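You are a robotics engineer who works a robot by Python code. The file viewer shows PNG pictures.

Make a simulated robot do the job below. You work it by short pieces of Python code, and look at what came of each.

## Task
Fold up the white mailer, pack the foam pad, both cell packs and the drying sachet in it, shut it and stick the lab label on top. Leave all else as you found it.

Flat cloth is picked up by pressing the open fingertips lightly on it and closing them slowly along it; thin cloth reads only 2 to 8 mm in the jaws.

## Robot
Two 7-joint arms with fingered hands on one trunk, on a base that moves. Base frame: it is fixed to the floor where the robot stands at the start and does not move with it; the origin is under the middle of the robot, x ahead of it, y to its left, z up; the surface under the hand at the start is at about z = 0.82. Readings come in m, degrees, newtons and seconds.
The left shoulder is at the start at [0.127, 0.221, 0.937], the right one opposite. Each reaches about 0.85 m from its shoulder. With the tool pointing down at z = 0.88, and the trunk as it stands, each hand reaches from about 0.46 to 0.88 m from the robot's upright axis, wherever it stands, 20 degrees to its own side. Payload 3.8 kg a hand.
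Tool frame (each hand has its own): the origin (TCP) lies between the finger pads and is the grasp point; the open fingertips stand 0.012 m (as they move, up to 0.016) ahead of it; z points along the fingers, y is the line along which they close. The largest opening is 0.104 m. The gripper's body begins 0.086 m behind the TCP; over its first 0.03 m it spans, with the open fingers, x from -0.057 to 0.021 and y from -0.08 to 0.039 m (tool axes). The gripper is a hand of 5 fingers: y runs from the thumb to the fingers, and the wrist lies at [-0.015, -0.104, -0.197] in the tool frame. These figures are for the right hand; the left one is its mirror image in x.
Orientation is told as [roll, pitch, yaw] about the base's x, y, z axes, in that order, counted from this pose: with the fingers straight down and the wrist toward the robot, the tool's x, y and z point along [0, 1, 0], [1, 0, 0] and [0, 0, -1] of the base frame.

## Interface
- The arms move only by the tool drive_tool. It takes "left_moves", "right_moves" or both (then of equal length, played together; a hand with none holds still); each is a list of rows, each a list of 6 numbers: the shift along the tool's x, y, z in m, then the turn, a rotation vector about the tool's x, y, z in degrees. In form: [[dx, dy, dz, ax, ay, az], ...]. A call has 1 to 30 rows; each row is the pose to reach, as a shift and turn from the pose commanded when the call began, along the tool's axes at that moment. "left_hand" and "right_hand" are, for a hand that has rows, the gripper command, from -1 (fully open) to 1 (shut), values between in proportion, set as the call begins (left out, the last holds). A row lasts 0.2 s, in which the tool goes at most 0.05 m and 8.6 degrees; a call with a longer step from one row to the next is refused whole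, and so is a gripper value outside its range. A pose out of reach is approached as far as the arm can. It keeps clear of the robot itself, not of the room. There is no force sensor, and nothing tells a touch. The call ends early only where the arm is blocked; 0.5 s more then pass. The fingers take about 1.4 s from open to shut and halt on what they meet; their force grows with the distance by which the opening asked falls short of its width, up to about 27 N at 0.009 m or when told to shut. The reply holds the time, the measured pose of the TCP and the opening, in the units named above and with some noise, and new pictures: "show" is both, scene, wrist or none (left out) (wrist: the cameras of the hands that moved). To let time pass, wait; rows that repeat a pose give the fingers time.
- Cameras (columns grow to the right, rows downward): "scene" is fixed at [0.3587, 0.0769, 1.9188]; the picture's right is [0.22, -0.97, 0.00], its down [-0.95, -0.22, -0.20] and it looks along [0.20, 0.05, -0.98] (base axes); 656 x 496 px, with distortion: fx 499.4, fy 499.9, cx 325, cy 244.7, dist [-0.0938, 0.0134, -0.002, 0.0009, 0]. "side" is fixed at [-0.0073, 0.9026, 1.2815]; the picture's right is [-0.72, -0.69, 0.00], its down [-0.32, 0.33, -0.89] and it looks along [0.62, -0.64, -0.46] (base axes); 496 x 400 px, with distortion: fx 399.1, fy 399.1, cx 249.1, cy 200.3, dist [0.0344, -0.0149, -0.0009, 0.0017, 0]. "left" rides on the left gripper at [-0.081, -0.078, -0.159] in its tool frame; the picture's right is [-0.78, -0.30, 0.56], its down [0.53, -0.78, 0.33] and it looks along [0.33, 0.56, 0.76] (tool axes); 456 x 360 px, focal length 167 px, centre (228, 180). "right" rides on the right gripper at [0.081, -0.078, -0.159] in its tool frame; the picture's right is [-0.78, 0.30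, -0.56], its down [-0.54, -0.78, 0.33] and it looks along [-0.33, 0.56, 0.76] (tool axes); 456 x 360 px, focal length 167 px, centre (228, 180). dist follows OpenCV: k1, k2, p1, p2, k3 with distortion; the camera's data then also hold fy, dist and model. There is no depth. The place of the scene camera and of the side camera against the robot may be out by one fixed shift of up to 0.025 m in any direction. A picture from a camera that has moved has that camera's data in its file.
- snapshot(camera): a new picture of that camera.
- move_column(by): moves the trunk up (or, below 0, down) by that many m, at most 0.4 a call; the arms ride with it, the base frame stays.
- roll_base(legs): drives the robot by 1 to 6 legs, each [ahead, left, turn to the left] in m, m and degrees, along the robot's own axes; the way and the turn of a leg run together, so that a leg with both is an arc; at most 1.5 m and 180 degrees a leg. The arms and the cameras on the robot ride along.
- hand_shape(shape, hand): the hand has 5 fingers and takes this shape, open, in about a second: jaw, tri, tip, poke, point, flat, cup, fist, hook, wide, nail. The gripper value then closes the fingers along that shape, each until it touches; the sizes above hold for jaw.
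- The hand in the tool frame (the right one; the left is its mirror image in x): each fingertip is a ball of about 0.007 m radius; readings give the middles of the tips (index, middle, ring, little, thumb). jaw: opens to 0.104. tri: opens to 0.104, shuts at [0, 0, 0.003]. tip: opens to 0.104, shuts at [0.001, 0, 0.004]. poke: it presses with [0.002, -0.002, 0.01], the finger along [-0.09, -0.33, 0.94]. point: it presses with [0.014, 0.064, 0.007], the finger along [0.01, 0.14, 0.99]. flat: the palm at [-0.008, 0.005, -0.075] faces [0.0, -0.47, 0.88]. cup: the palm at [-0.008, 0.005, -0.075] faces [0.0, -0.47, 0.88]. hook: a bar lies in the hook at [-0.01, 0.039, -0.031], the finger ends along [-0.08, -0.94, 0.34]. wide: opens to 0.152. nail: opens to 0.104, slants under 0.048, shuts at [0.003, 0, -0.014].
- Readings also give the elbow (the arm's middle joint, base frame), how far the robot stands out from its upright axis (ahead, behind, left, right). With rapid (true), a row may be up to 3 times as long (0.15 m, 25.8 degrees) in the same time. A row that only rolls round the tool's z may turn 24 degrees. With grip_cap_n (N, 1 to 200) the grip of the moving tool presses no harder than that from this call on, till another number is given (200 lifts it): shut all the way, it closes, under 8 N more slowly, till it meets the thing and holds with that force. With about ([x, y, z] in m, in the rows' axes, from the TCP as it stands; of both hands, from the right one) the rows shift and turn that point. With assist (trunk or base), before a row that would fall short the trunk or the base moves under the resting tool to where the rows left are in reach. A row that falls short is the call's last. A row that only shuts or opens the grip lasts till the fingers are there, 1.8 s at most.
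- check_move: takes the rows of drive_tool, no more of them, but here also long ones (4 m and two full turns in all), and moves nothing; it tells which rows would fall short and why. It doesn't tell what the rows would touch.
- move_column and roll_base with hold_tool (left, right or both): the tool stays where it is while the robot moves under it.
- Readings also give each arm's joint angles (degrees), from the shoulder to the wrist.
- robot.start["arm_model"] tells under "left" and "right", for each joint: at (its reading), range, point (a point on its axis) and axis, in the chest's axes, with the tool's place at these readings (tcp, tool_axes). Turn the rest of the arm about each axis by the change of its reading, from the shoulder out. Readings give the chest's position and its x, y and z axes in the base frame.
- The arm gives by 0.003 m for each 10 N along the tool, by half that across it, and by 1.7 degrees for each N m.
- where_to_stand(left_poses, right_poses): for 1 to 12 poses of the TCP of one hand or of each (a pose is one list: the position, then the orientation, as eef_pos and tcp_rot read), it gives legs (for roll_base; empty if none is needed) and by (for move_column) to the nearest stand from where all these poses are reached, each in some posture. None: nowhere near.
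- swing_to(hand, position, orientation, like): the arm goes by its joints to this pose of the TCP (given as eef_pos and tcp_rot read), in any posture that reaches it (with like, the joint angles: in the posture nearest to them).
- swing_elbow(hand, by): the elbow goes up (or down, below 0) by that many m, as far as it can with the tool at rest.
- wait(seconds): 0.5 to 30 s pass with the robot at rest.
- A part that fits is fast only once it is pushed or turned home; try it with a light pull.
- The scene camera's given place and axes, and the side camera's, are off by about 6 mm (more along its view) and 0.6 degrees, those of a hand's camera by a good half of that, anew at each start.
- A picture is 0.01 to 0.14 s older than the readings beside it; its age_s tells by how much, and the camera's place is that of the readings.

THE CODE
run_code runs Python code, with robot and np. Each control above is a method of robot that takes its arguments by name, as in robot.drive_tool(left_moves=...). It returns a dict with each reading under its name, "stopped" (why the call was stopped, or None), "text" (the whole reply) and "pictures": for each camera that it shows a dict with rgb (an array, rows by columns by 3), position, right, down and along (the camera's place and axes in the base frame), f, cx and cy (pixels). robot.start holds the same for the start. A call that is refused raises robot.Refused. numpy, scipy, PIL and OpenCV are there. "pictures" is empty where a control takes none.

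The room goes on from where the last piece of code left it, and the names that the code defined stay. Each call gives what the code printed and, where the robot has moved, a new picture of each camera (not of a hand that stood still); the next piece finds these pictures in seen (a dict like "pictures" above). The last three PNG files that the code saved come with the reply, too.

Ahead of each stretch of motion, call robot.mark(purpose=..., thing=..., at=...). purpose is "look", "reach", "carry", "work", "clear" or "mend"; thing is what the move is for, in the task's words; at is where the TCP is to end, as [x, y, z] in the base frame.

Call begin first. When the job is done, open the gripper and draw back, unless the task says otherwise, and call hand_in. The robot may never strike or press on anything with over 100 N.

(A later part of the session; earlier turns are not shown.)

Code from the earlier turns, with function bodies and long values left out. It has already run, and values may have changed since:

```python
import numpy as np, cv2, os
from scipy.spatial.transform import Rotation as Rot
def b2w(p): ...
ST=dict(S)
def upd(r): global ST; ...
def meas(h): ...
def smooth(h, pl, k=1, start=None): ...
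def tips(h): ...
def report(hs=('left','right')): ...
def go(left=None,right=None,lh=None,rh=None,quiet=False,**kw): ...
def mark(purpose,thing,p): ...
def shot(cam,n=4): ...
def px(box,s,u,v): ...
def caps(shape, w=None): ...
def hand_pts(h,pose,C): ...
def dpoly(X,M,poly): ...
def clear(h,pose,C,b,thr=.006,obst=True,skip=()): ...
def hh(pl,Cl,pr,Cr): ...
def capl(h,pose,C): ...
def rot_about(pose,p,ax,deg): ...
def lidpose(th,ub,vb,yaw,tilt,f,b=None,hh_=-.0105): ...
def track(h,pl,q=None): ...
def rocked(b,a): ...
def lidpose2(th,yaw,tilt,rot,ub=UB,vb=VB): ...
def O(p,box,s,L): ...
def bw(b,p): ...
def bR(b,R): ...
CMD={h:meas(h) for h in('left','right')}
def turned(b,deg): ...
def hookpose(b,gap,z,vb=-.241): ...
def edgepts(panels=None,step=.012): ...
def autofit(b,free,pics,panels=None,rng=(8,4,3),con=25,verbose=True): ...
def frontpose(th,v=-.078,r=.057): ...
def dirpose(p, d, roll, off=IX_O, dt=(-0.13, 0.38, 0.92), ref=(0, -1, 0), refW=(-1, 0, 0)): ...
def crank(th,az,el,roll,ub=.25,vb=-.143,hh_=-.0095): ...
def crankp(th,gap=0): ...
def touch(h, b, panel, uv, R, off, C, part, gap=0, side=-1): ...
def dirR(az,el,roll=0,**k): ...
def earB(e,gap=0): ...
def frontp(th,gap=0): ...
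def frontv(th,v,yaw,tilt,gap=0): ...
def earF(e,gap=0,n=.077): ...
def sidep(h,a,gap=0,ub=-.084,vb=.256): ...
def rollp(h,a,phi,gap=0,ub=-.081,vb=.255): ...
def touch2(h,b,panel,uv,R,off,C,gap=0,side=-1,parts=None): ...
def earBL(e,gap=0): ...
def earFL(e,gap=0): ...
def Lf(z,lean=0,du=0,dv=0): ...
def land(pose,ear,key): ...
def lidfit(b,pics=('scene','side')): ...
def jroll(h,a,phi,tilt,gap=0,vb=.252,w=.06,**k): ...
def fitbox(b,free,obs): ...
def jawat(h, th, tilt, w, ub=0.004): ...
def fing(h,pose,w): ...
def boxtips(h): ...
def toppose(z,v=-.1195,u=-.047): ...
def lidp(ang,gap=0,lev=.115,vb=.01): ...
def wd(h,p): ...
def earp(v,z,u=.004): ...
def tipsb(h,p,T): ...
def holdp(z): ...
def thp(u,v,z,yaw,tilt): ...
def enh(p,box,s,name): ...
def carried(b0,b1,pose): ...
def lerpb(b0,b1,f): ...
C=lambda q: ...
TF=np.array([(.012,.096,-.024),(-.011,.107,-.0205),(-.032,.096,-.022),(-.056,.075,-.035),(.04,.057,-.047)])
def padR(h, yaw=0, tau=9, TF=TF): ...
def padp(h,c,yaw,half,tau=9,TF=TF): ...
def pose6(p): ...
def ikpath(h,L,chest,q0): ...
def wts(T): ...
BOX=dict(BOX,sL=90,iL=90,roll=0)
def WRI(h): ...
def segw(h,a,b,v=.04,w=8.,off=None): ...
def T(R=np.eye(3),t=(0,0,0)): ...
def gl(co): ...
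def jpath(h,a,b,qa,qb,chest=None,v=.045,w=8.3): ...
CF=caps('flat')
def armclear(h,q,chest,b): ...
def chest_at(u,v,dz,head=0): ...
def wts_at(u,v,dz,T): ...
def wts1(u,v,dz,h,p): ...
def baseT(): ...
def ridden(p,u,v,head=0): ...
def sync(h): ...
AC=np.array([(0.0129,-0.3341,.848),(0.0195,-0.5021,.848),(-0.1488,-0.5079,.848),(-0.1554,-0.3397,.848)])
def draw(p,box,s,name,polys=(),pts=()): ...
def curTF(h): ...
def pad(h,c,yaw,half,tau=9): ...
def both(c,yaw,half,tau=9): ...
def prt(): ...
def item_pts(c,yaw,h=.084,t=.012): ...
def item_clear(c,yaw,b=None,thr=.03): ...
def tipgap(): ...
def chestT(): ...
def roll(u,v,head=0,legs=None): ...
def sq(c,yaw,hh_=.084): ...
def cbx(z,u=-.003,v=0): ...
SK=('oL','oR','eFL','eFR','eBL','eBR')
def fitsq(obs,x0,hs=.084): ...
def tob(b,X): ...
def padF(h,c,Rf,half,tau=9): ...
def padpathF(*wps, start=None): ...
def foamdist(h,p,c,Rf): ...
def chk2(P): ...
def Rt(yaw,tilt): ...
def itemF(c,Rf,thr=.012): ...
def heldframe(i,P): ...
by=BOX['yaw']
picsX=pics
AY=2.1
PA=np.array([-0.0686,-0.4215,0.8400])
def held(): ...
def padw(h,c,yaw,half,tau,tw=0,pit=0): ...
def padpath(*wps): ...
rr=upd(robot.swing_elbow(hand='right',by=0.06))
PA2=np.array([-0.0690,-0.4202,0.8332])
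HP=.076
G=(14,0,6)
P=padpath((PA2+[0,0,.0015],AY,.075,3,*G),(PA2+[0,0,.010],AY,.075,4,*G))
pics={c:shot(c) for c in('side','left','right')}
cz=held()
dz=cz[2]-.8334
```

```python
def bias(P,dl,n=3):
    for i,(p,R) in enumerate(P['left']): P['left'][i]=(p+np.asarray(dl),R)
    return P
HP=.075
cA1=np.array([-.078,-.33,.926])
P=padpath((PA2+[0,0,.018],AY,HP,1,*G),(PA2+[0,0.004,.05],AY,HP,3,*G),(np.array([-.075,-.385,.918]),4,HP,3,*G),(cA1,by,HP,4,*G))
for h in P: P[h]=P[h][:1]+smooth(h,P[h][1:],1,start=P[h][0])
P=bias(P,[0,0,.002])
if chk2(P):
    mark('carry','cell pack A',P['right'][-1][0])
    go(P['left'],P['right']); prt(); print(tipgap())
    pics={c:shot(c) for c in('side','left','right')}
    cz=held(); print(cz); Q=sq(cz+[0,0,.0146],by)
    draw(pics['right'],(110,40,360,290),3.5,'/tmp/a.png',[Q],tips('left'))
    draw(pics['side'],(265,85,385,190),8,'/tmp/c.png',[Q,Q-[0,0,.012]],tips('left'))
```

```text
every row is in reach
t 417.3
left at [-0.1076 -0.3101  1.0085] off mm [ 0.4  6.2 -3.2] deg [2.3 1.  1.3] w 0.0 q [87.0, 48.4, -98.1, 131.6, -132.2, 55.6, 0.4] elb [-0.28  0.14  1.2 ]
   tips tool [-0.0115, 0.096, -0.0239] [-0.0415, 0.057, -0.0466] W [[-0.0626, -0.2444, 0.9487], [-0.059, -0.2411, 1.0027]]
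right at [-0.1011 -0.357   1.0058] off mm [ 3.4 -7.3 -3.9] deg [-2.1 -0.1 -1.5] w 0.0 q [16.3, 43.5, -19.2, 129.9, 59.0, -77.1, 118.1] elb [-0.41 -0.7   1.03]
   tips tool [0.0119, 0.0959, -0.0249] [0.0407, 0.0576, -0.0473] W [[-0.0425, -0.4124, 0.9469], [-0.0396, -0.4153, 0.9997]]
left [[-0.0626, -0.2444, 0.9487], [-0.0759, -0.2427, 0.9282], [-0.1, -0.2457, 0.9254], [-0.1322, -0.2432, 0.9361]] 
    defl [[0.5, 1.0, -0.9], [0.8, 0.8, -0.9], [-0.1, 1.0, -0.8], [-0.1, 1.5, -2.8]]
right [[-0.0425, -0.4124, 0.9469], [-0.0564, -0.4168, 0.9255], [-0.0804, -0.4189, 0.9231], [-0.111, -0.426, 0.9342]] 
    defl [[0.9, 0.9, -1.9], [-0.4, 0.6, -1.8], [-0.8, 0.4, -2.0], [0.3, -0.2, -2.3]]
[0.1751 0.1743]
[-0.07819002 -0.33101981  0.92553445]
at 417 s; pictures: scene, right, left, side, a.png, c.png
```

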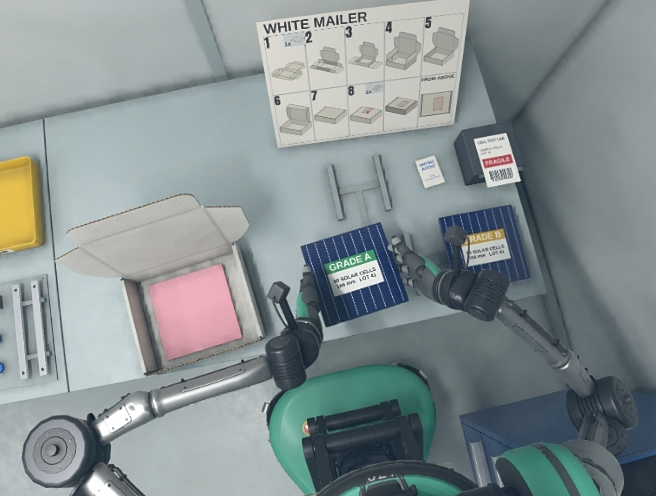

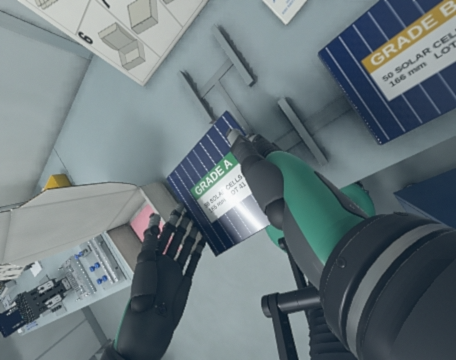

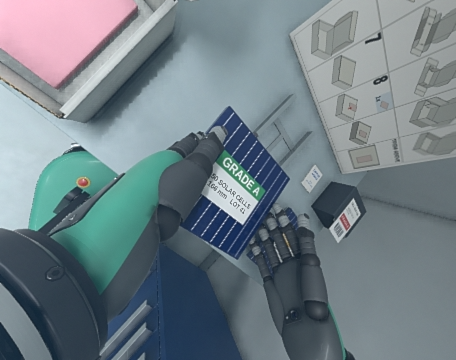

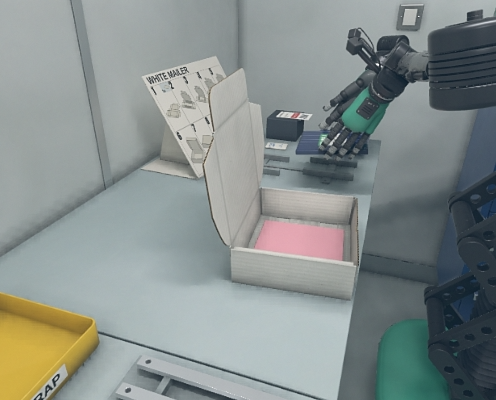

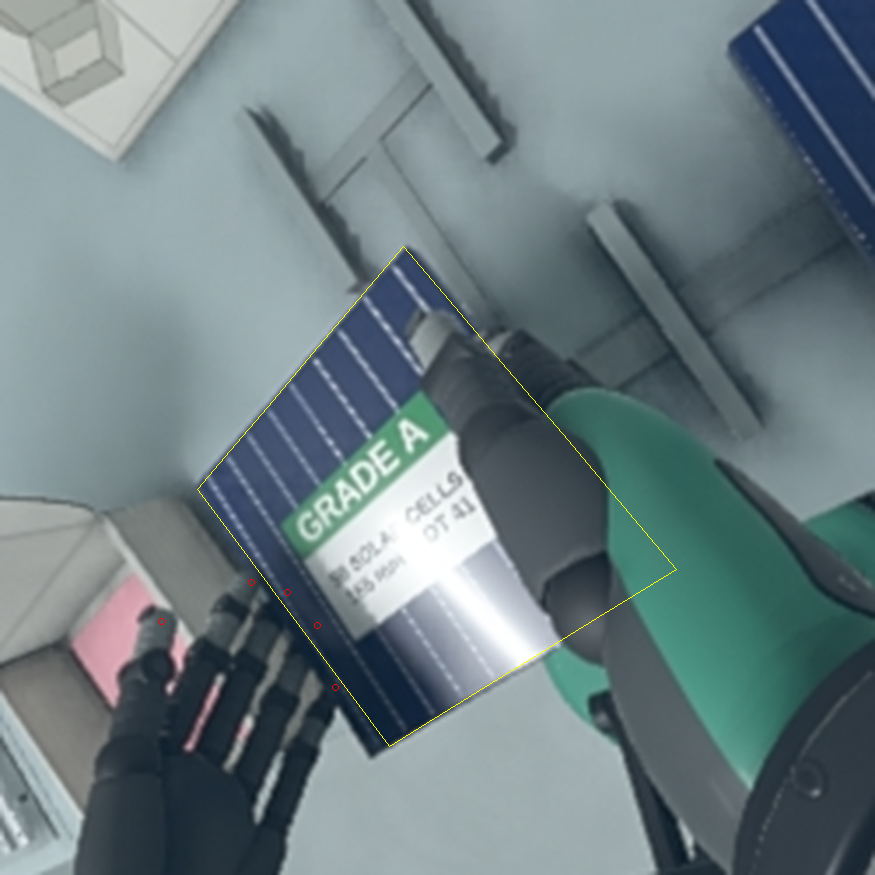

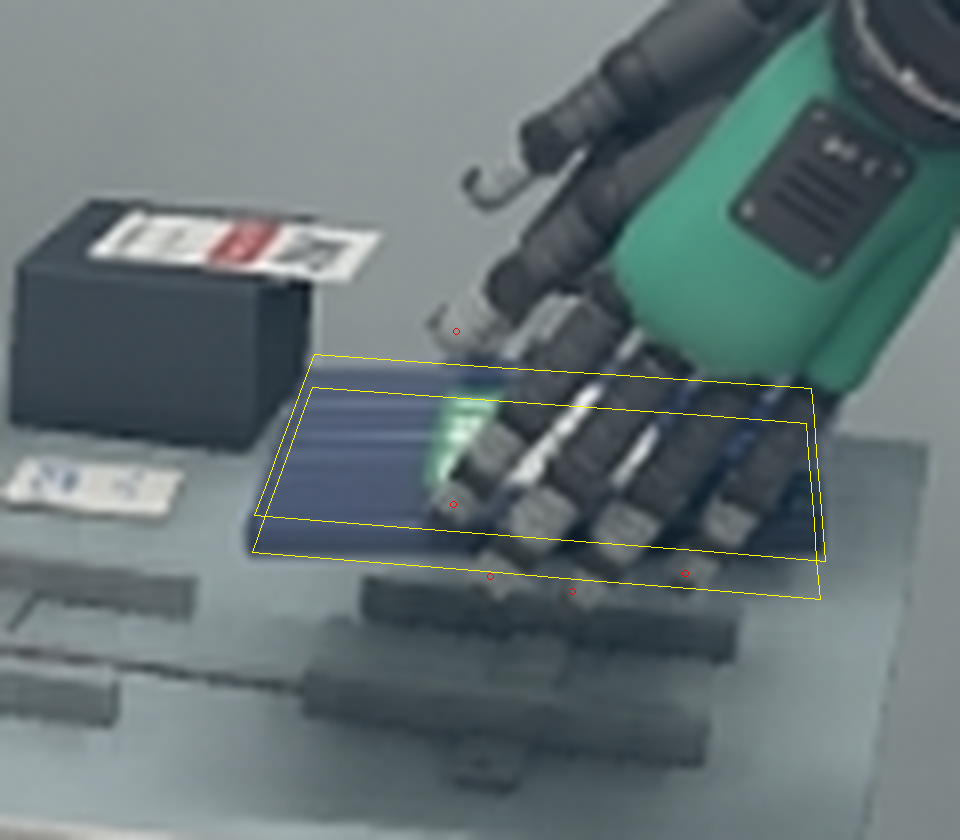

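```python
D=np.array([-.522+.5181,-.05+.2859,0])
for t in np.linspace(0,1,5):
    c=cz+D*t+[0,0,.006]; print(c.round(3),item_clear(c,by,thr=.035),[clear(h,(meas(h)[0]+D*t,meas(h)[1]),CF,BOX,thr=.025,obst=False,skip=SK) for h in('left','right')])
mark('carry','cell pack A',ridden(CMD['right'],-.522,-.05)[0])
rr=roll(-.522,-.05,0); prt(); print(tipgap())
for h in('left','right'): CMD[h]=(sync(h)[0],CMD[h][1])
pics={c:shot(c) for c in('scene','side','left','right')}
cz=held(); print(cz); Q=sq(cz+[0,0,.0146],by)
rim=[bw(BOX,np.array(x)) for x in[(.1015,.1165,.07),(.1015,-.1165,.07),(-.105,-.1165,.07),(-.105,.1165,.07)]]
draw(pics['scene'],(110,220,320,390),5,'/tmp/a.png',[Q,rim])
draw(pics['side'],(215,140,385,300),6,'/tmp/b.png',[Q,Q-[0,0,.012],rim],tips('left'))
draw(pics['left'],(40,0,320,270),3.6,'/tmp/c.png',[Q,rim],tips('right'))
```

```text
[-0.078 -0.331  0.932] {} [{}, {}]
[-0.079 -0.272  0.932] {} [{}, {}]
[-0.08  -0.213  0.932] {} [{}, {}]
[-0.081 -0.154  0.932] {'sR': 32, 'iR': 33} [{}, {}]
[-0.082 -0.095  0.932] {'sR': 32, 'iR': 33} [{}, {}]
stopped None stand [-0.5264 -0.044   0.    ] 0.18 t 420.0
left at [-0.1117 -0.0729  1.0086] off mm [-0.   7.2 -3.1] deg [2.5 0.9 1.8] w 0.0 q [86.9, 48.4, -98.1, 131.6, -132.3, 55.8, 0.5] elb [-0.29  0.38  1.2 ]
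   tips tool [-0.0118, 0.0949, -0.0233] [-0.0415, 0.057, -0.0466] W [[-0.0672, -0.0076, 0.9498], [-0.0637, -0.0035, 1.0031]]
right at [-0.1058 -0.1208  1.0065] off mm [ 2.2 -7.3 -3.2] deg [-2.3  0.  -1.7] w 0.0961 q [16.6, 43.5, -19.3, 129.8, 58.9, -77.4, 118.2] elb [-0.42 -0.46  1.03]
   tips tool [0.0109, 0.0948, -0.024] [0.0407, 0.0576, -0.0473] W [[-0.0489, -0.1754, 0.9477], [-0.0445, -0.1793, 1.0004]]
left [[-0.0672, -0.0076, 0.9498], [-0.081, -0.006, 0.9278], [-0.1046, -0.0075, 0.9266], [-0.1366, -0.0073, 0.9358]] 
    defl [[0.8, -0.1, -0.3], [-0.1, 0.7, 0.2], [0.3, 0.6, -1.7], [-0.3, 1.4, -1.4]]
right [[-0.0489, -0.1754, 0.9477], [-0.0614, -0.1782, 0.9266], [-0.0855, -0.183, 0.9239], [-0.1161, -0.19, 0.9351]] 
    defl [[-0.1, -0.2, -1.0], [0.3, -0.6, 0.6], [-0.8, 0.4, -2.0], [0.3, -0.2, -2.3]]
[0.1733 0.1765]
left n 35 res 0.0016 dp [-1.8 -0.6  0.4] dR [0.12 0.25 0.06]
right n 35 res 0.0013 dp [-1.   1.2 -0.9] dR [-0.06 -0.19 -0.25]
[-0.08311405 -0.09368987  0.92621976]
at 420 s; pictures: scene, right, left, side, a.png, b.png, c.png
```

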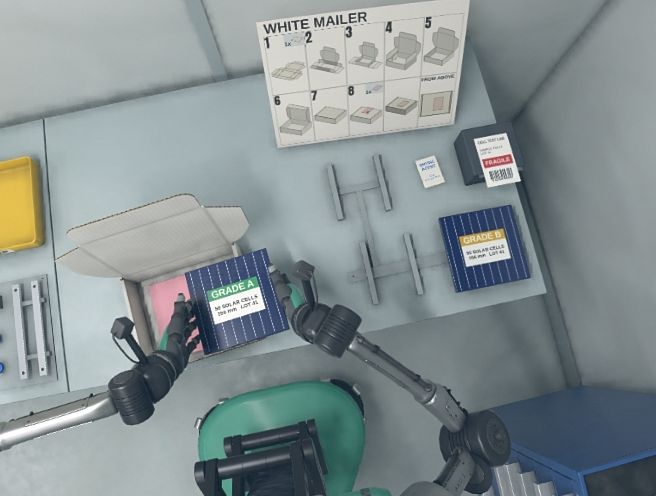

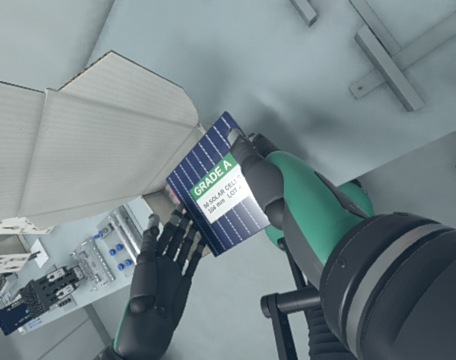

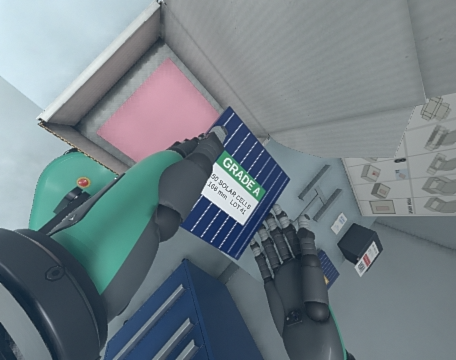

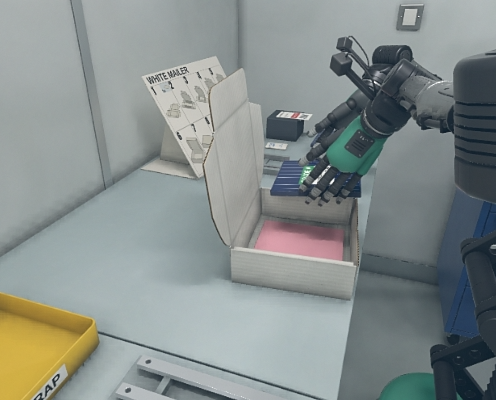

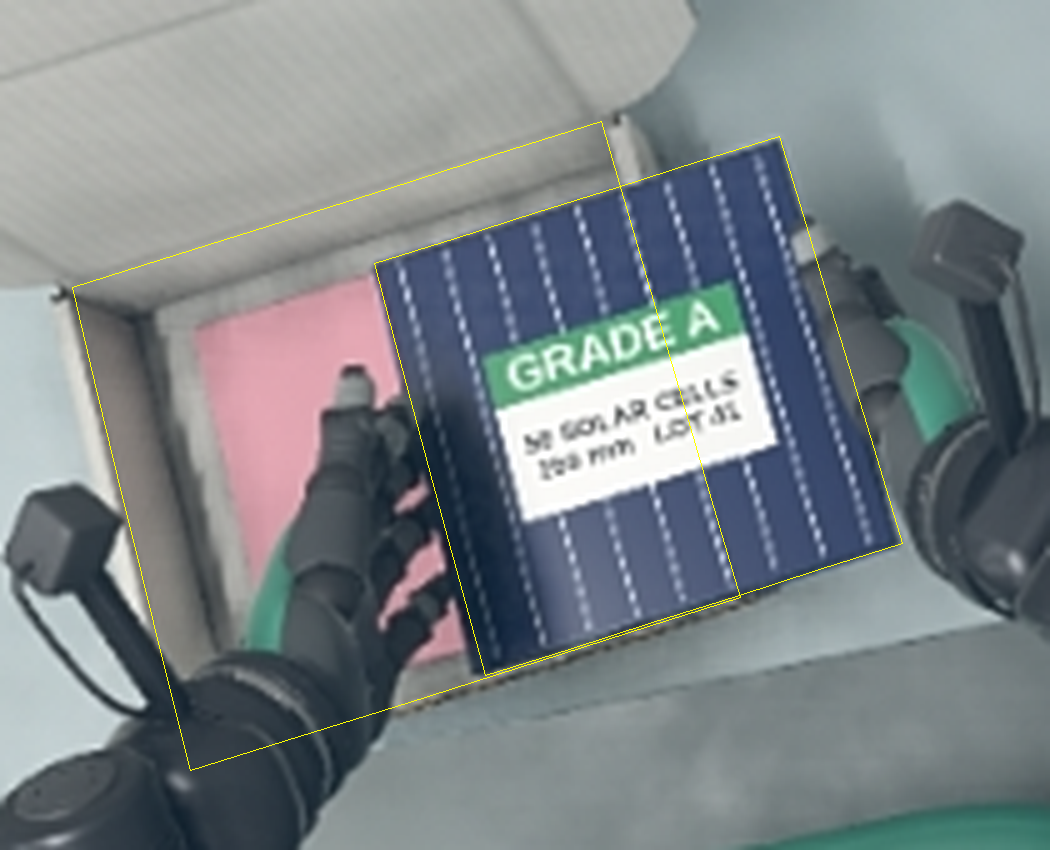

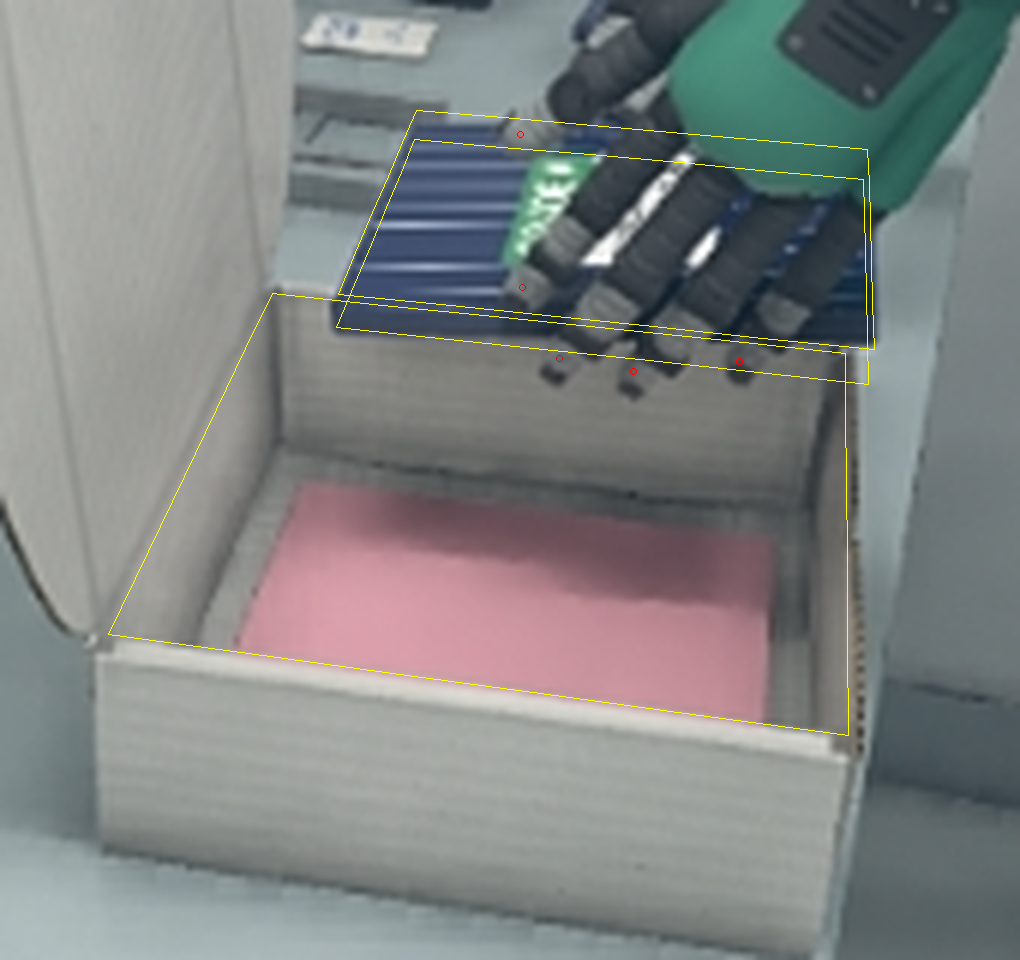

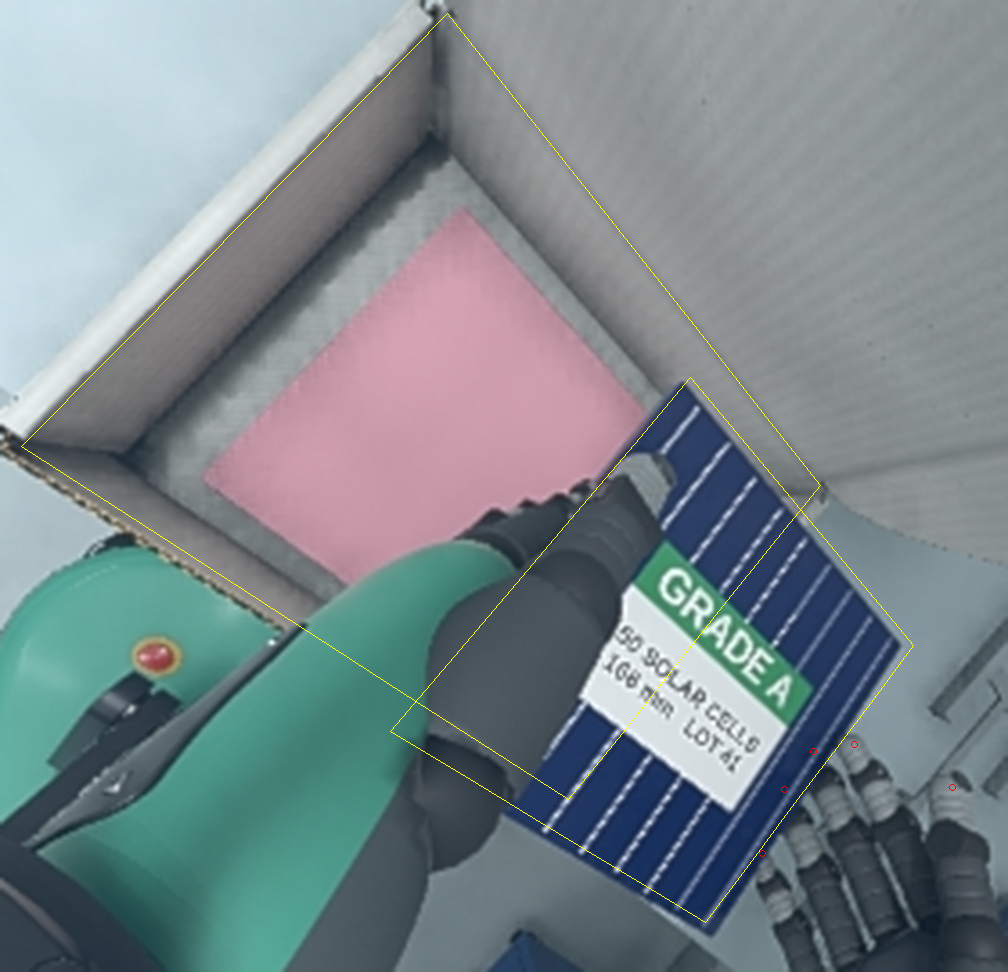

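```python
obs=[(pics['left'],k,px((40,0,320,270),3.6,*uv)) for k,uv in(('BL',(463,206)),('FL',(203,477)))]+[(pics['side'],k,px((215,140,385,300),6,*uv)) for k,uv in(('BR',(303,483)),('FR',(778,541)))]+[(picsX['scene'],k,px((40,170,290,390),4,*uv)) for k,uv in(('BL',(437,464)),('BR',(725,374)),('FR',(808,670)))]
cF,RF,KF=fitsq(obs,np.r_[cbx(.013),0,0,.1]); print(tob(BOX,cF).round(4),Rot.from_matrix(RF).as_euler('xyz',degrees=True).round(1))
obs=[(pics['scene'],k,px((110,220,320,390),5,*uv)) for k,uv in(('BL',(376,263)),('BR',(779,139)),('FR',(902,545)),('FL',(473,675)))]+[(pics['side'],k,px((215,140,385,300),6,*uv)) for k,uv in(('BL',(333,300)),('BR',(413,122)),('FL',(877,312)))]+[(pics['left'],k,px((40,0,320,270),3.6,*uv)) for k,uv in(('BL',(684,381)),('BR',(904,646)),('FR',(711,935)))]
cP,RP,KP=fitsq(obs,np.r_[cz+[0,0,.02],0,0,.1]); print(cP.round(4),(cP-cz).round(4),Rot.from_matrix(RP).as_euler('xyz',degrees=True).round(1))
print(tips('left')[1:3].mean(0),tips('right')[1:3].mean(0))
for h in('left','right'):
    o=(TF[1]+TF[2])/2*[(-1 if h=='left' else 1),1,1]; print(h,CMD[h][0]+CMD[h][1]@o)
```

```text
res [-0.3 -0.4  0.4 -0.5  0.4 -0.  -0.7 -0.3  0.1  0.5  0.5  0.3  0.3  0.2]
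[-0.0032  0.0049  0.0112] [-1.1  0.2  5.8]
res [-0.1  0.4  0.3  0.6 -0.7 -0.3  0.4 -0.   0.8  0.3  0.9  0.3  0.1  0.4
  0.9 -0.7  0.1 -0.4  0.6  0. ]
[-0.0834 -0.093   0.9443] [-0.0003  0.0007  0.0181] [1.  5.2 5.9]
[-0.09280261 -0.0067849   0.92715839] [-0.0734255  -0.18059484  0.92528113]
left [-0.09142153 -0.01983081  0.92836408]
right [-0.07455619 -0.167119    0.92511722]
at 420 s; pictures: none, as the robot has not moved
```

```python
HP=.0745; yb=6.0
def cp(z): return cbx(z,-.003,.003)
P=padpath((cbx(.104,-.006,-.09),yb,HP,1,14,0,6),(cbx(.10,-.005,.003),yb,HP,5,14,0,4),(cp(.06),yb,HP,3,14,0,2.5),(cp(.03),yb,HP,3,12,0,1),(cp(.0205),yb,HP,2,11,0,1))
for h in P: P[h]=P[h][:3]+smooth(h,P[h][3:9],1,start=P[h][2])+P[h][9:]
P=bias(P,[0,0,.001])
# the true hands stand 12 mm farther out and 2.3 degrees more upright than commanded
for z,tau,pit in((.06,14,2.5),(.03,12,1),(.0205,11,1)):
    print([clear(h,padw(h,cp(z),yb,.087,tau-2.3,1.7,pit),CF,BOX,thr=.015,obst=False,skip=SK+('sL','sR')) for h in P])
if chk2(P):
    mark('carry','cell pack A',P['right'][-1][0])
    go(P['left'],P['right']); prt(); print(tipgap())
    print(boxtips('left')[:4].tolist()); print(boxtips('right')[:4].tolist())
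    pics={c:shot(c) for c in('scene','side','left','right')}
    cz=held(); Q=sq(cz+[0,0,.018],yb); QF=sq(cbx(.012,-.003,.005),5.8)
    draw(pics['scene'],(110,220,320,390),4.5,'/tmp/a.png',[Q,QF,rim])
    draw(pics['right'],(100,40,330,290),3.8,'/tmp/b.png',[Q,QF],tips('left'))
    draw(pics['left'],(120,40,370,290),3.8,'/tmp/c.png',[Q,QF],tips('right'))
```

```text
[{'finger/iL': 15}, {}]
[{'finger/iL': 9}, {'finger/iR': 15}]
[{'finger/base': 12, 'finger/iL': 8}, {'finger/base': 12, 'finger/iR': 13}]
every row is in reach
t 423.4
left at [-0.0966  0.0351  0.9218] off mm [-0.  10.3 -3.9] deg [2.5 0.9 1.4] w 0.0 q [81.9, 63.8, -104.5, 125.2, -125.2, 41.9, -20.3] elb [-0.35  0.43  1.19]
   tips tool [-0.0114, 0.0985, -0.0272] [-0.0415, 0.057, -0.0466] W [[-0.0574, 0.1077, 0.8605], [-0.049, 0.1045, 0.9146]]
right at [-0.0907 -0.0093  0.922 ] off mm [  3.3 -10.4  -2.7] deg [-2.5 -0.2 -1.5] w 0.0 q [25.4, 25.6, -40.7, 114.7, 39.6, -77.7, 124.6] elb [-0.37 -0.38  0.99]
   tips tool [0.0122, 0.0981, -0.0264] [0.0407, 0.0576, -0.0473] W [[-0.0363, -0.0712, 0.8613], [-0.0303, -0.0685, 0.9147]]
left [[-0.0574, 0.1077, 0.8605], [-0.0737, 0.1026, 0.8425], [-0.0972, 0.1034, 0.8414], [-0.1279, 0.1035, 0.8543]] 
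    defl [[0.4, 3.5, -4.2], [0.0, -1.7, 1.6], [-0.3, 0.9, -1.3], [-0.3, 1.4, -1.4]]
right [[-0.0363, -0.0712, 0.8613], [-0.0525, -0.0694, 0.8436], [-0.0773, -0.0766, 0.8421], [-0.1069, -0.0826, 0.8561]] 
    defl [[1.2, 3.1, -3.4], [1.6, -2.2, 2.3], [-0.8, 0.4, -2.0], [0.3, -0.2, -2.3]]
[0.1733 0.181 ]
[[0.0238, 0.0933, 0.039], [0.0071, 0.0899, 0.021], [-0.0163, 0.0932, 0.0199], [-0.0467, 0.0966, 0.0328]]
[[0.0257, -0.0868, 0.0398], [0.0099, -0.0833, 0.0221], [-0.0155, -0.0879, 0.0206], [-0.0456, -0.0907, 0.0346]]
at 423 s; pictures: scene, right, left, side, a.png, b.png, c.png
```

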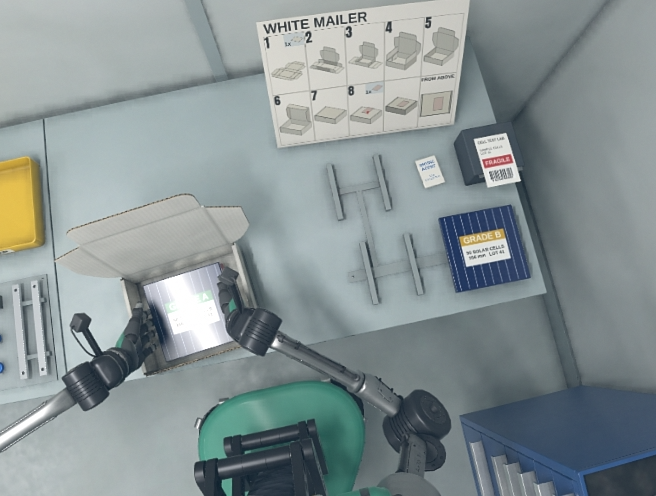

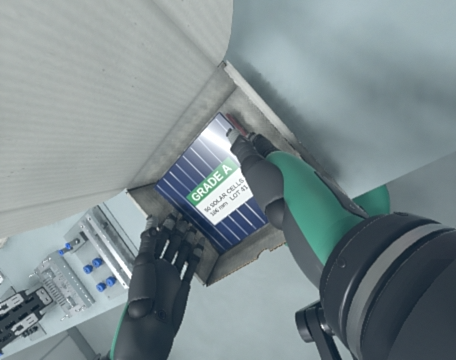

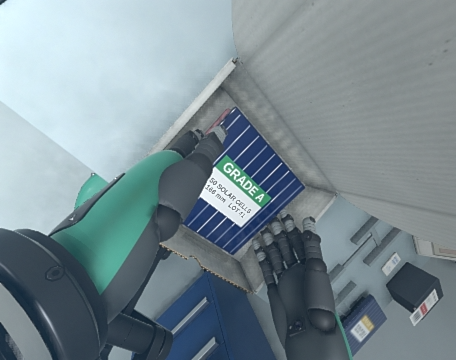

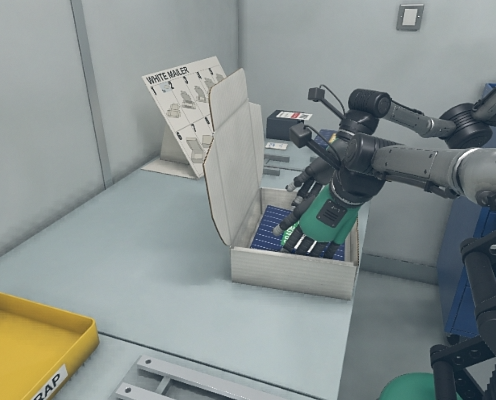

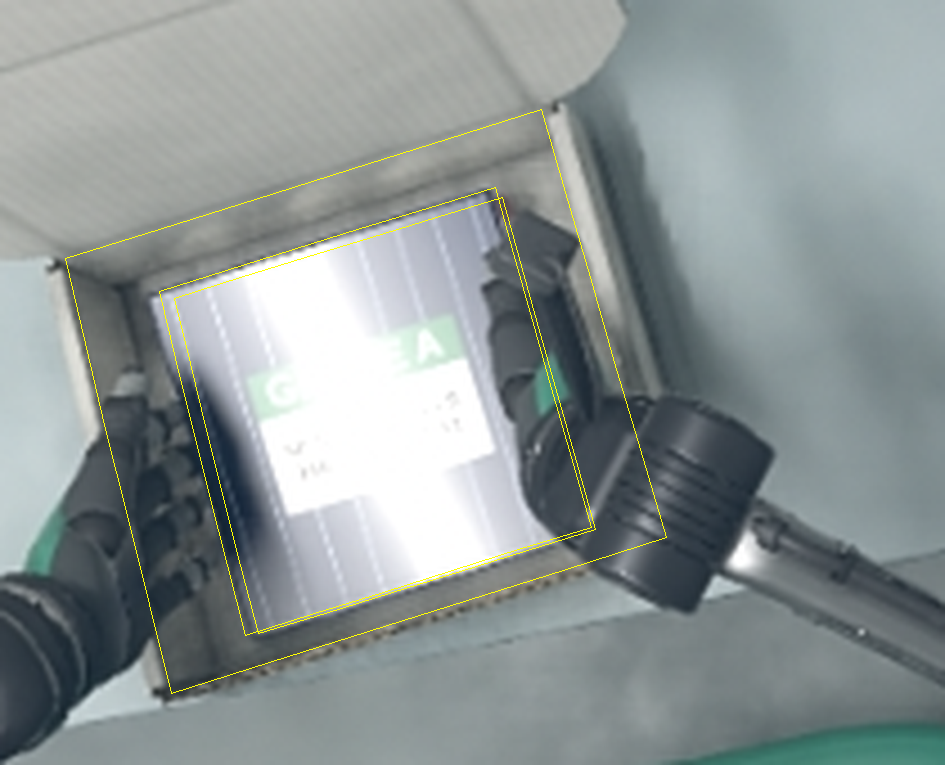

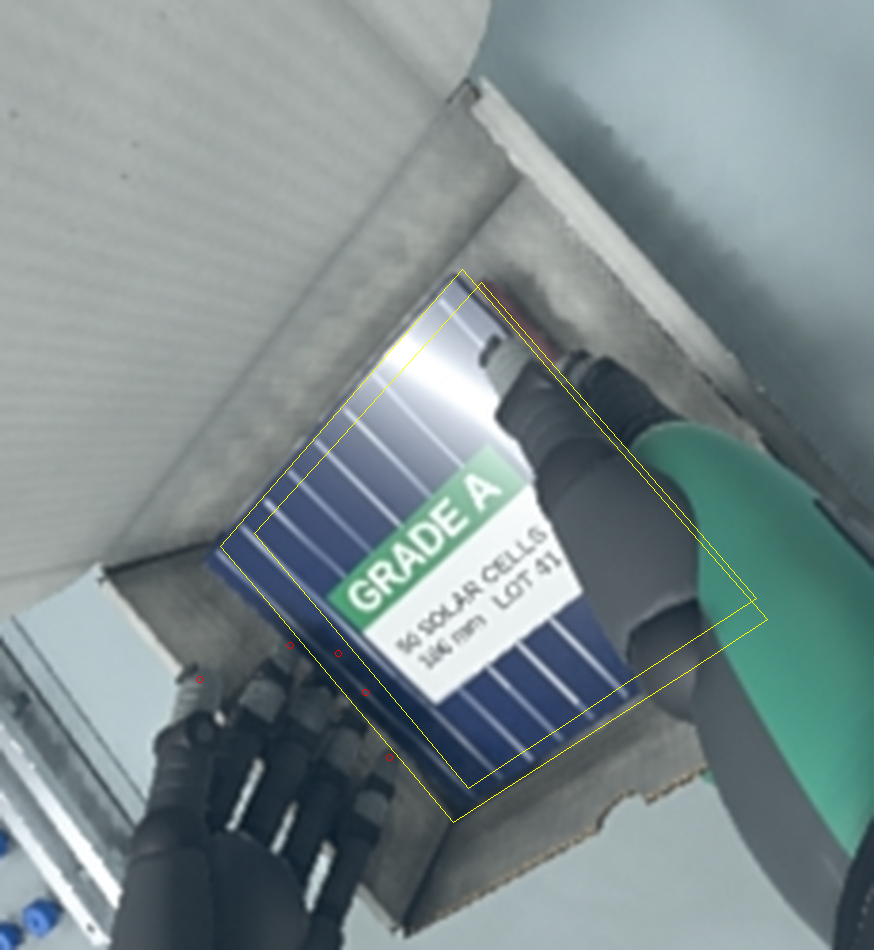

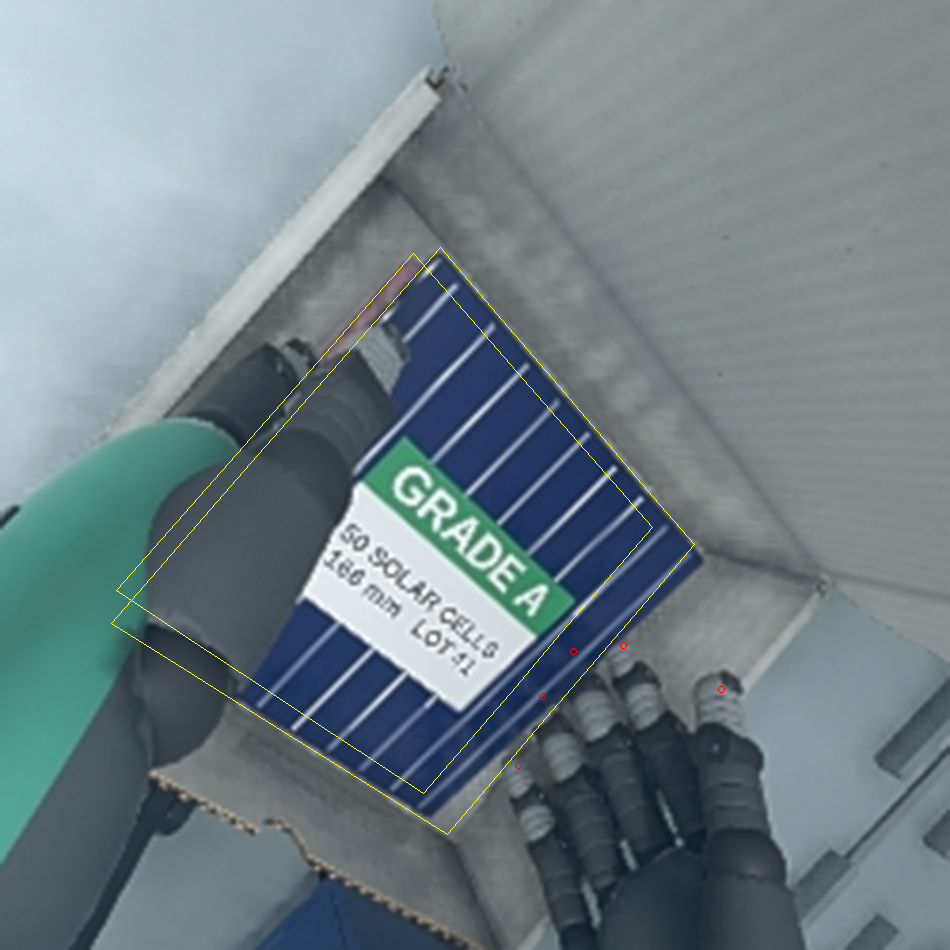

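```python
obs=[(pics['scene'],k,px((110,220,320,390),4.5,*uv)) for k,uv in(('BL',(150,296)),('BR',(490,190)),('FL',(252,634)))]+[(pics['right'],k,px((100,40,330,290),3.8,*uv)) for k,uv in(('BL',(205,563)),('BR',(459,272)))]+[(pics['left'],k,px((120,40,370,290),3.8,*uv)) for k,uv in(('BL',(441,252)),('BR',(705,560)),('FR',(422,812)))]
cP,RP,KP=fitsq(obs,np.r_[cz+[0,0,.02],0,0,.1]); print(tob(BOX,cP).round(4),(cP-cz).round(4),Rot.from_matrix(RP).as_euler('xyz',degrees=True).round(1))
for k,v in KP.items(): print(k,tob(BOX,v).round(4))
draw(pics['side'],(215,140,385,300),6,'/tmp/a.png',[[KP[k] for k in('BL','BR','FR','FL')],QF,rim],tips('left'))
```

```text
res [ 0.2  0.2  0.4  0.7  0.5  1.1  0.3 -0.5 -0.   1.4  0.9 -0.8  0.1  0.1
  1.3 -0.4]
[-0.007   0.0042  0.0362] [-0.0034  0.0008  0.0153] [  0.3 -10.2   5.6]
BL [0.0763 0.0874 0.0515]
BR [ 0.075  -0.0806  0.0506]
FR [-0.0904 -0.0791  0.0208]
FL [-0.089   0.0889  0.0217]
at 423 s; pictures: a.png
```

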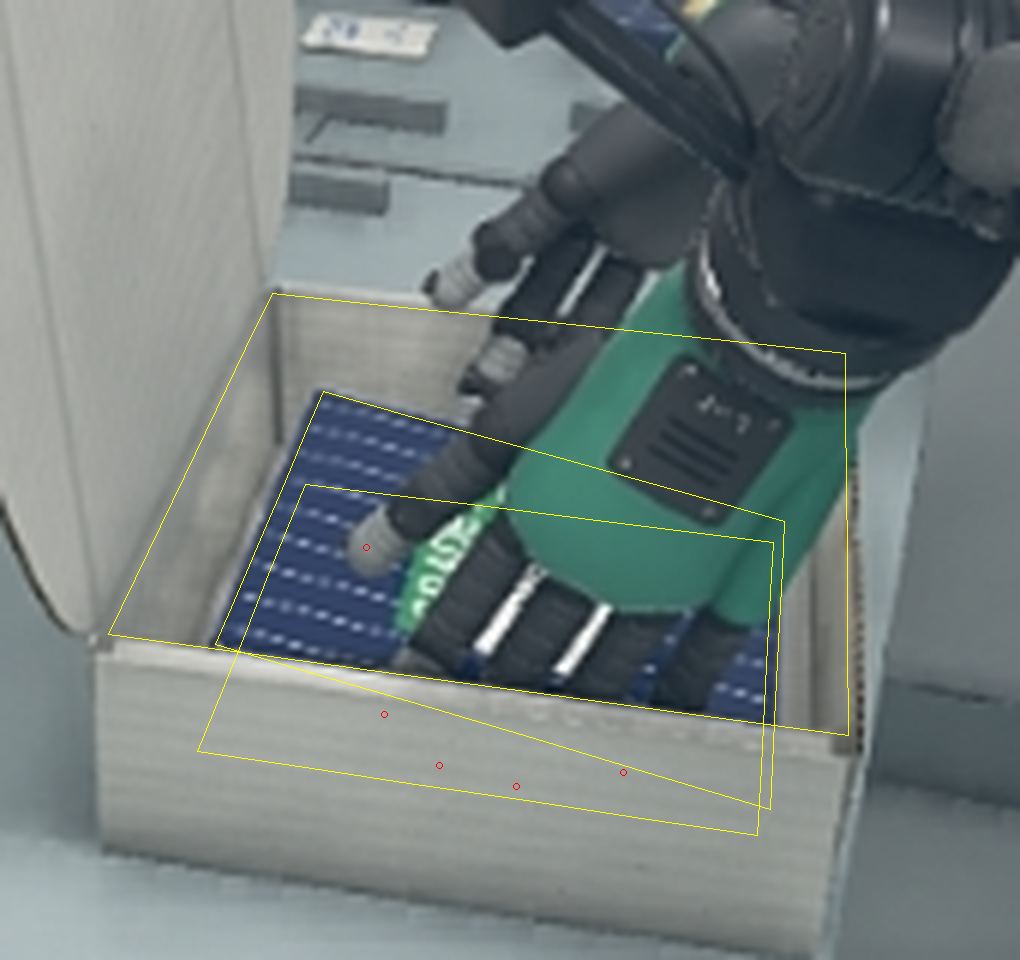

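```python
P=padpath((cp(.018),yb,.082,3,10,0,0),(cp(.0145),yb,.089,5,8,0,-2))
P=bias(P,[0,0,.0005])
mark('carry','cell pack A',P['right'][-1][0])
go(P['left'],P['right']); prt(); print(tipgap())
print(boxtips('left')[:4].tolist()); print(boxtips('right')[:4].tolist())
pics={c:shot(c) for c in('scene','side','left','right')}
Q=sq(cbx(.024,-.005,.004),5.6)
draw(pics['side'],(215,140,385,300),5,'/tmp/a.png',[Q,[KP[k] for k in('BL','BR','FR','FL')]],tips('left'))
draw(pics['right'],(100,40,330,290),3.5,'/tmp/b.png',[Q],tips('left'))
```

```text
t 425.6
left at [-0.0932  0.0389  0.9178] off mm [0.2 3.5 1. ] deg [1.3 0.5 0.9] w 0.0962 q [83.1, 62.5, -104.8, 122.8, -119.2, 43.7, -24.5] elb [-0.34  0.42  1.2 ]
   tips tool [-0.012, 0.0935, -0.0228] [-0.0415, 0.057, -0.0466] W [[-0.0568, 0.1064, 0.8585], [-0.0455, 0.1082, 0.9099]]
right at [-0.0881 -0.0125  0.9148] off mm [ 0.7 -3.8 -1.5] deg [-0.9 -0.3 -0.7] w 0.096 q [27.9, 25.5, -41.8, 111.9, 42.1, -79.5, 124.3] elb [-0.36 -0.38  0.99]
   tips tool [0.0113, 0.095, -0.0245] [0.0407, 0.0576, -0.0473] W [[-0.0377, -0.0727, 0.8548], [-0.0272, -0.0712, 0.9065]]
left [[-0.0568, 0.1064, 0.8585], [-0.0722, 0.1025, 0.8402], [-0.0974, 0.1103, 0.8392], [-0.1273, 0.1092, 0.8537]] 
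    defl [[1.0, -1.5, 0.2], [1.9, -5.0, 6.3], [-0.4, 1.5, -2.2], [-0.3, 1.4, -1.4]]
right [[-0.0377, -0.0727, 0.8548], [-0.0541, -0.0725, 0.8361], [-0.0773, -0.082, 0.8364], [-0.1061, -0.0879, 0.8519]] 
    defl [[0.3, 0.0, -1.5], [0.4, -3.3, 4.2], [-0.8, 0.4, -2.0], [0.3, -0.2, -2.3]]
[0.1761 0.1934]
[[0.0243, 0.0919, 0.037], [0.0086, 0.0897, 0.0187], [-0.0157, 0.1001, 0.0177], [-0.0455, 0.1022, 0.0322]]
[[0.0242, -0.0882, 0.0333], [0.008, -0.0863, 0.0146], [-0.0161, -0.0933, 0.0149], [-0.0454, -0.0961, 0.0304]]
at 426 s; pictures: scene, right, left, side, a.png, b.png
```

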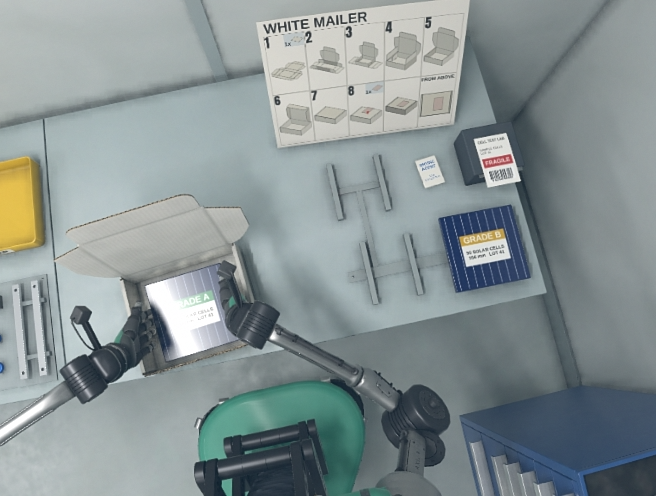

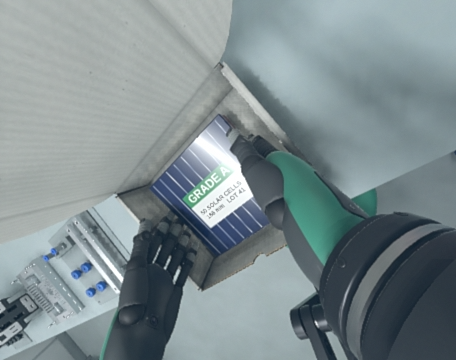

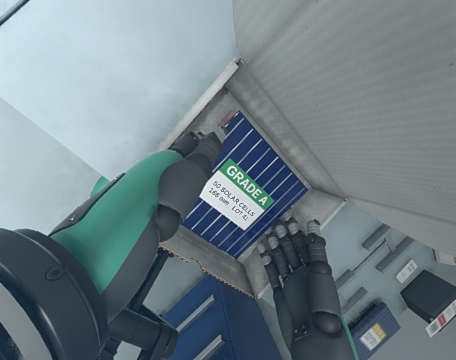

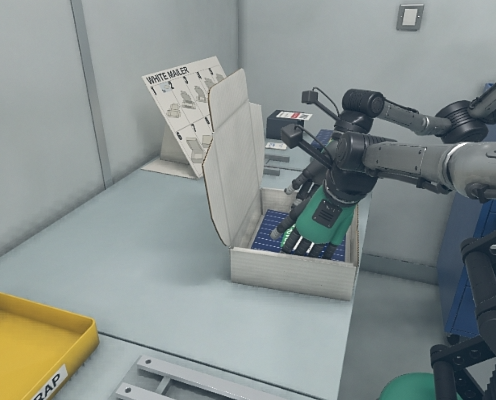

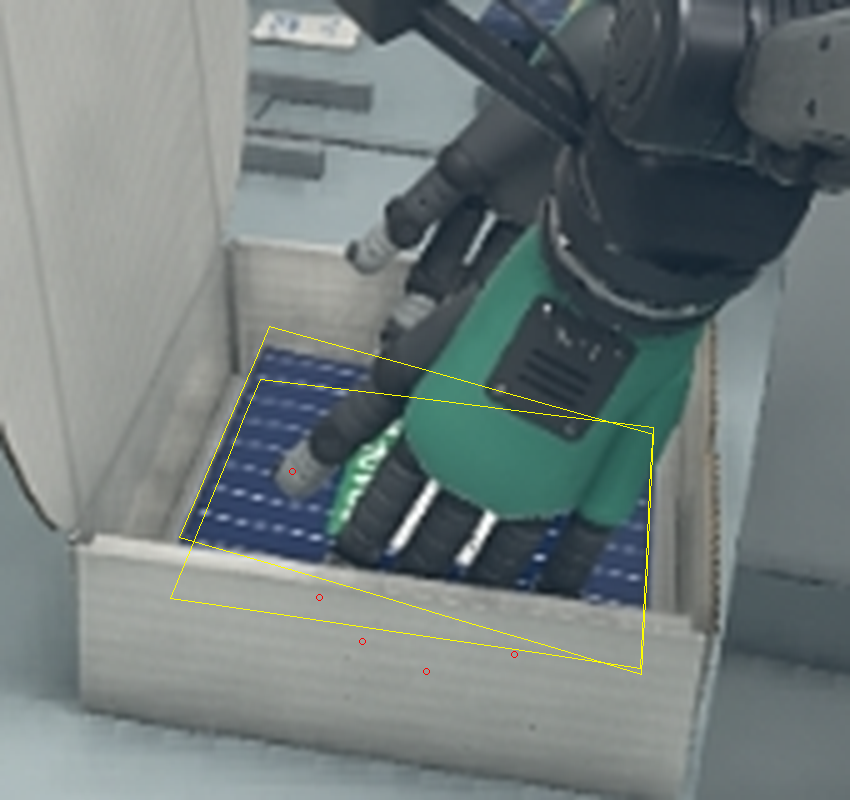

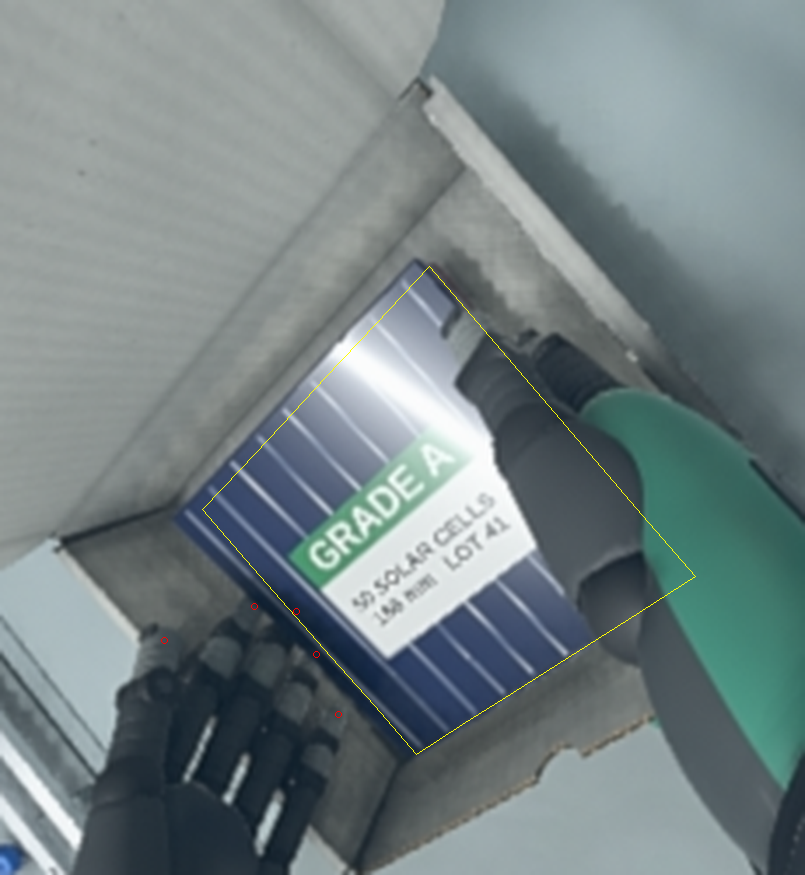

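```python
P=padpath((cbx(.0115,-.003,.002),yb,.097,6,4,2,-2),(cbx(.0115,-.003,.0),yb,.1025,4,0.5,5,-1))
print([clear(h,P[h][-1],CF,BOX,thr=.012,obst=False,skip=SK) for h in P])
mark('carry','cell pack A',P['right'][-1][0])
go(P['left'],P['right']); prt(); print(tipgap())
print(boxtips('left')[:4].tolist()); print(boxtips('right')[:4].tolist())
pics={c:shot(c) for c in('scene','side','left','right')}
draw(pics['side'],(215,140,385,300),5,'/tmp/a.png',[Q],tips('left'))
draw(pics['right'],(100,40,330,290),3.5,'/tmp/b.png',[Q],tips('left'))
```

```text
[{'finger/base': 3, 'palm/sL': 12, 'finger/sL': 6, 'palm/iL': 12, 'finger/iL': 4}, {'finger/base': 3, 'palm/sR': 12, 'finger/sR': 6, 'palm/iR': 12, 'finger/iR': 4}]
t 428.1
left at [-0.0898  0.037   0.904 ] off mm [-1.7  1.7  0.4] deg [-0.   0.2  0.1] w 0.0001 q [83.8, 57.3, -106.2, 122.6, -126.6, 51.5, -14.2] elb [-0.32  0.41  1.19]
   tips tool [-0.0112, 0.0956, -0.0244] [-0.0415, 0.057, -0.0466] W [[-0.0588, 0.1155, 0.8517], [-0.047, 0.1099, 0.904]]
right at [-0.0829 -0.0121  0.9033] off mm [ 0.1  1.3 -0.3] deg [ 0.3  0.3 -0.2] w 0.0001 q [29.6, 23.5, -45.4, 111.6, 33.9, -84.0, 130.2] elb [-0.36 -0.37  0.99]
   tips tool [0.012, 0.0969, -0.0253] [0.0407, 0.0576, -0.0473] W [[-0.0353, -0.0836, 0.8504], [-0.0266, -0.0757, 0.9025]]
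left [[-0.0588, 0.1155, 0.8517], [-0.074, 0.1185, 0.8325], [-0.0978, 0.1157, 0.8337], [-0.1288, 0.1114, 0.8477]] 
    defl [[0.2, 0.6, -1.4], [0.9, 1.1, 0.3], [0.8, 1.5, -1.6], [-0.3, 1.4, -1.4]]
right [[-0.0353, -0.0836, 0.8504], [-0.0514, -0.0859, 0.832], [-0.0758, -0.0899, 0.8313], [-0.106, -0.0924, 0.8485]] 
    defl [[1.0, 1.9, -2.3], [1.0, -0.9, 1.8], [-0.7, 1.7, -0.6], [0.3, -0.2, -2.3]]
[0.2057 0.2068]
[[0.0233, 0.1012, 0.0302], [0.0084, 0.1058, 0.011], [-0.0155, 0.1055, 0.0122], [-0.0468, 0.1045, 0.0262]]
[[0.0255, -0.0993, 0.0289], [0.0092, -0.0999, 0.0105], [-0.0155, -0.1013, 0.0098], [-0.0458, -0.1006, 0.027]]
at 428 s; pictures: scene, right, left, side, a.png, b.png
```

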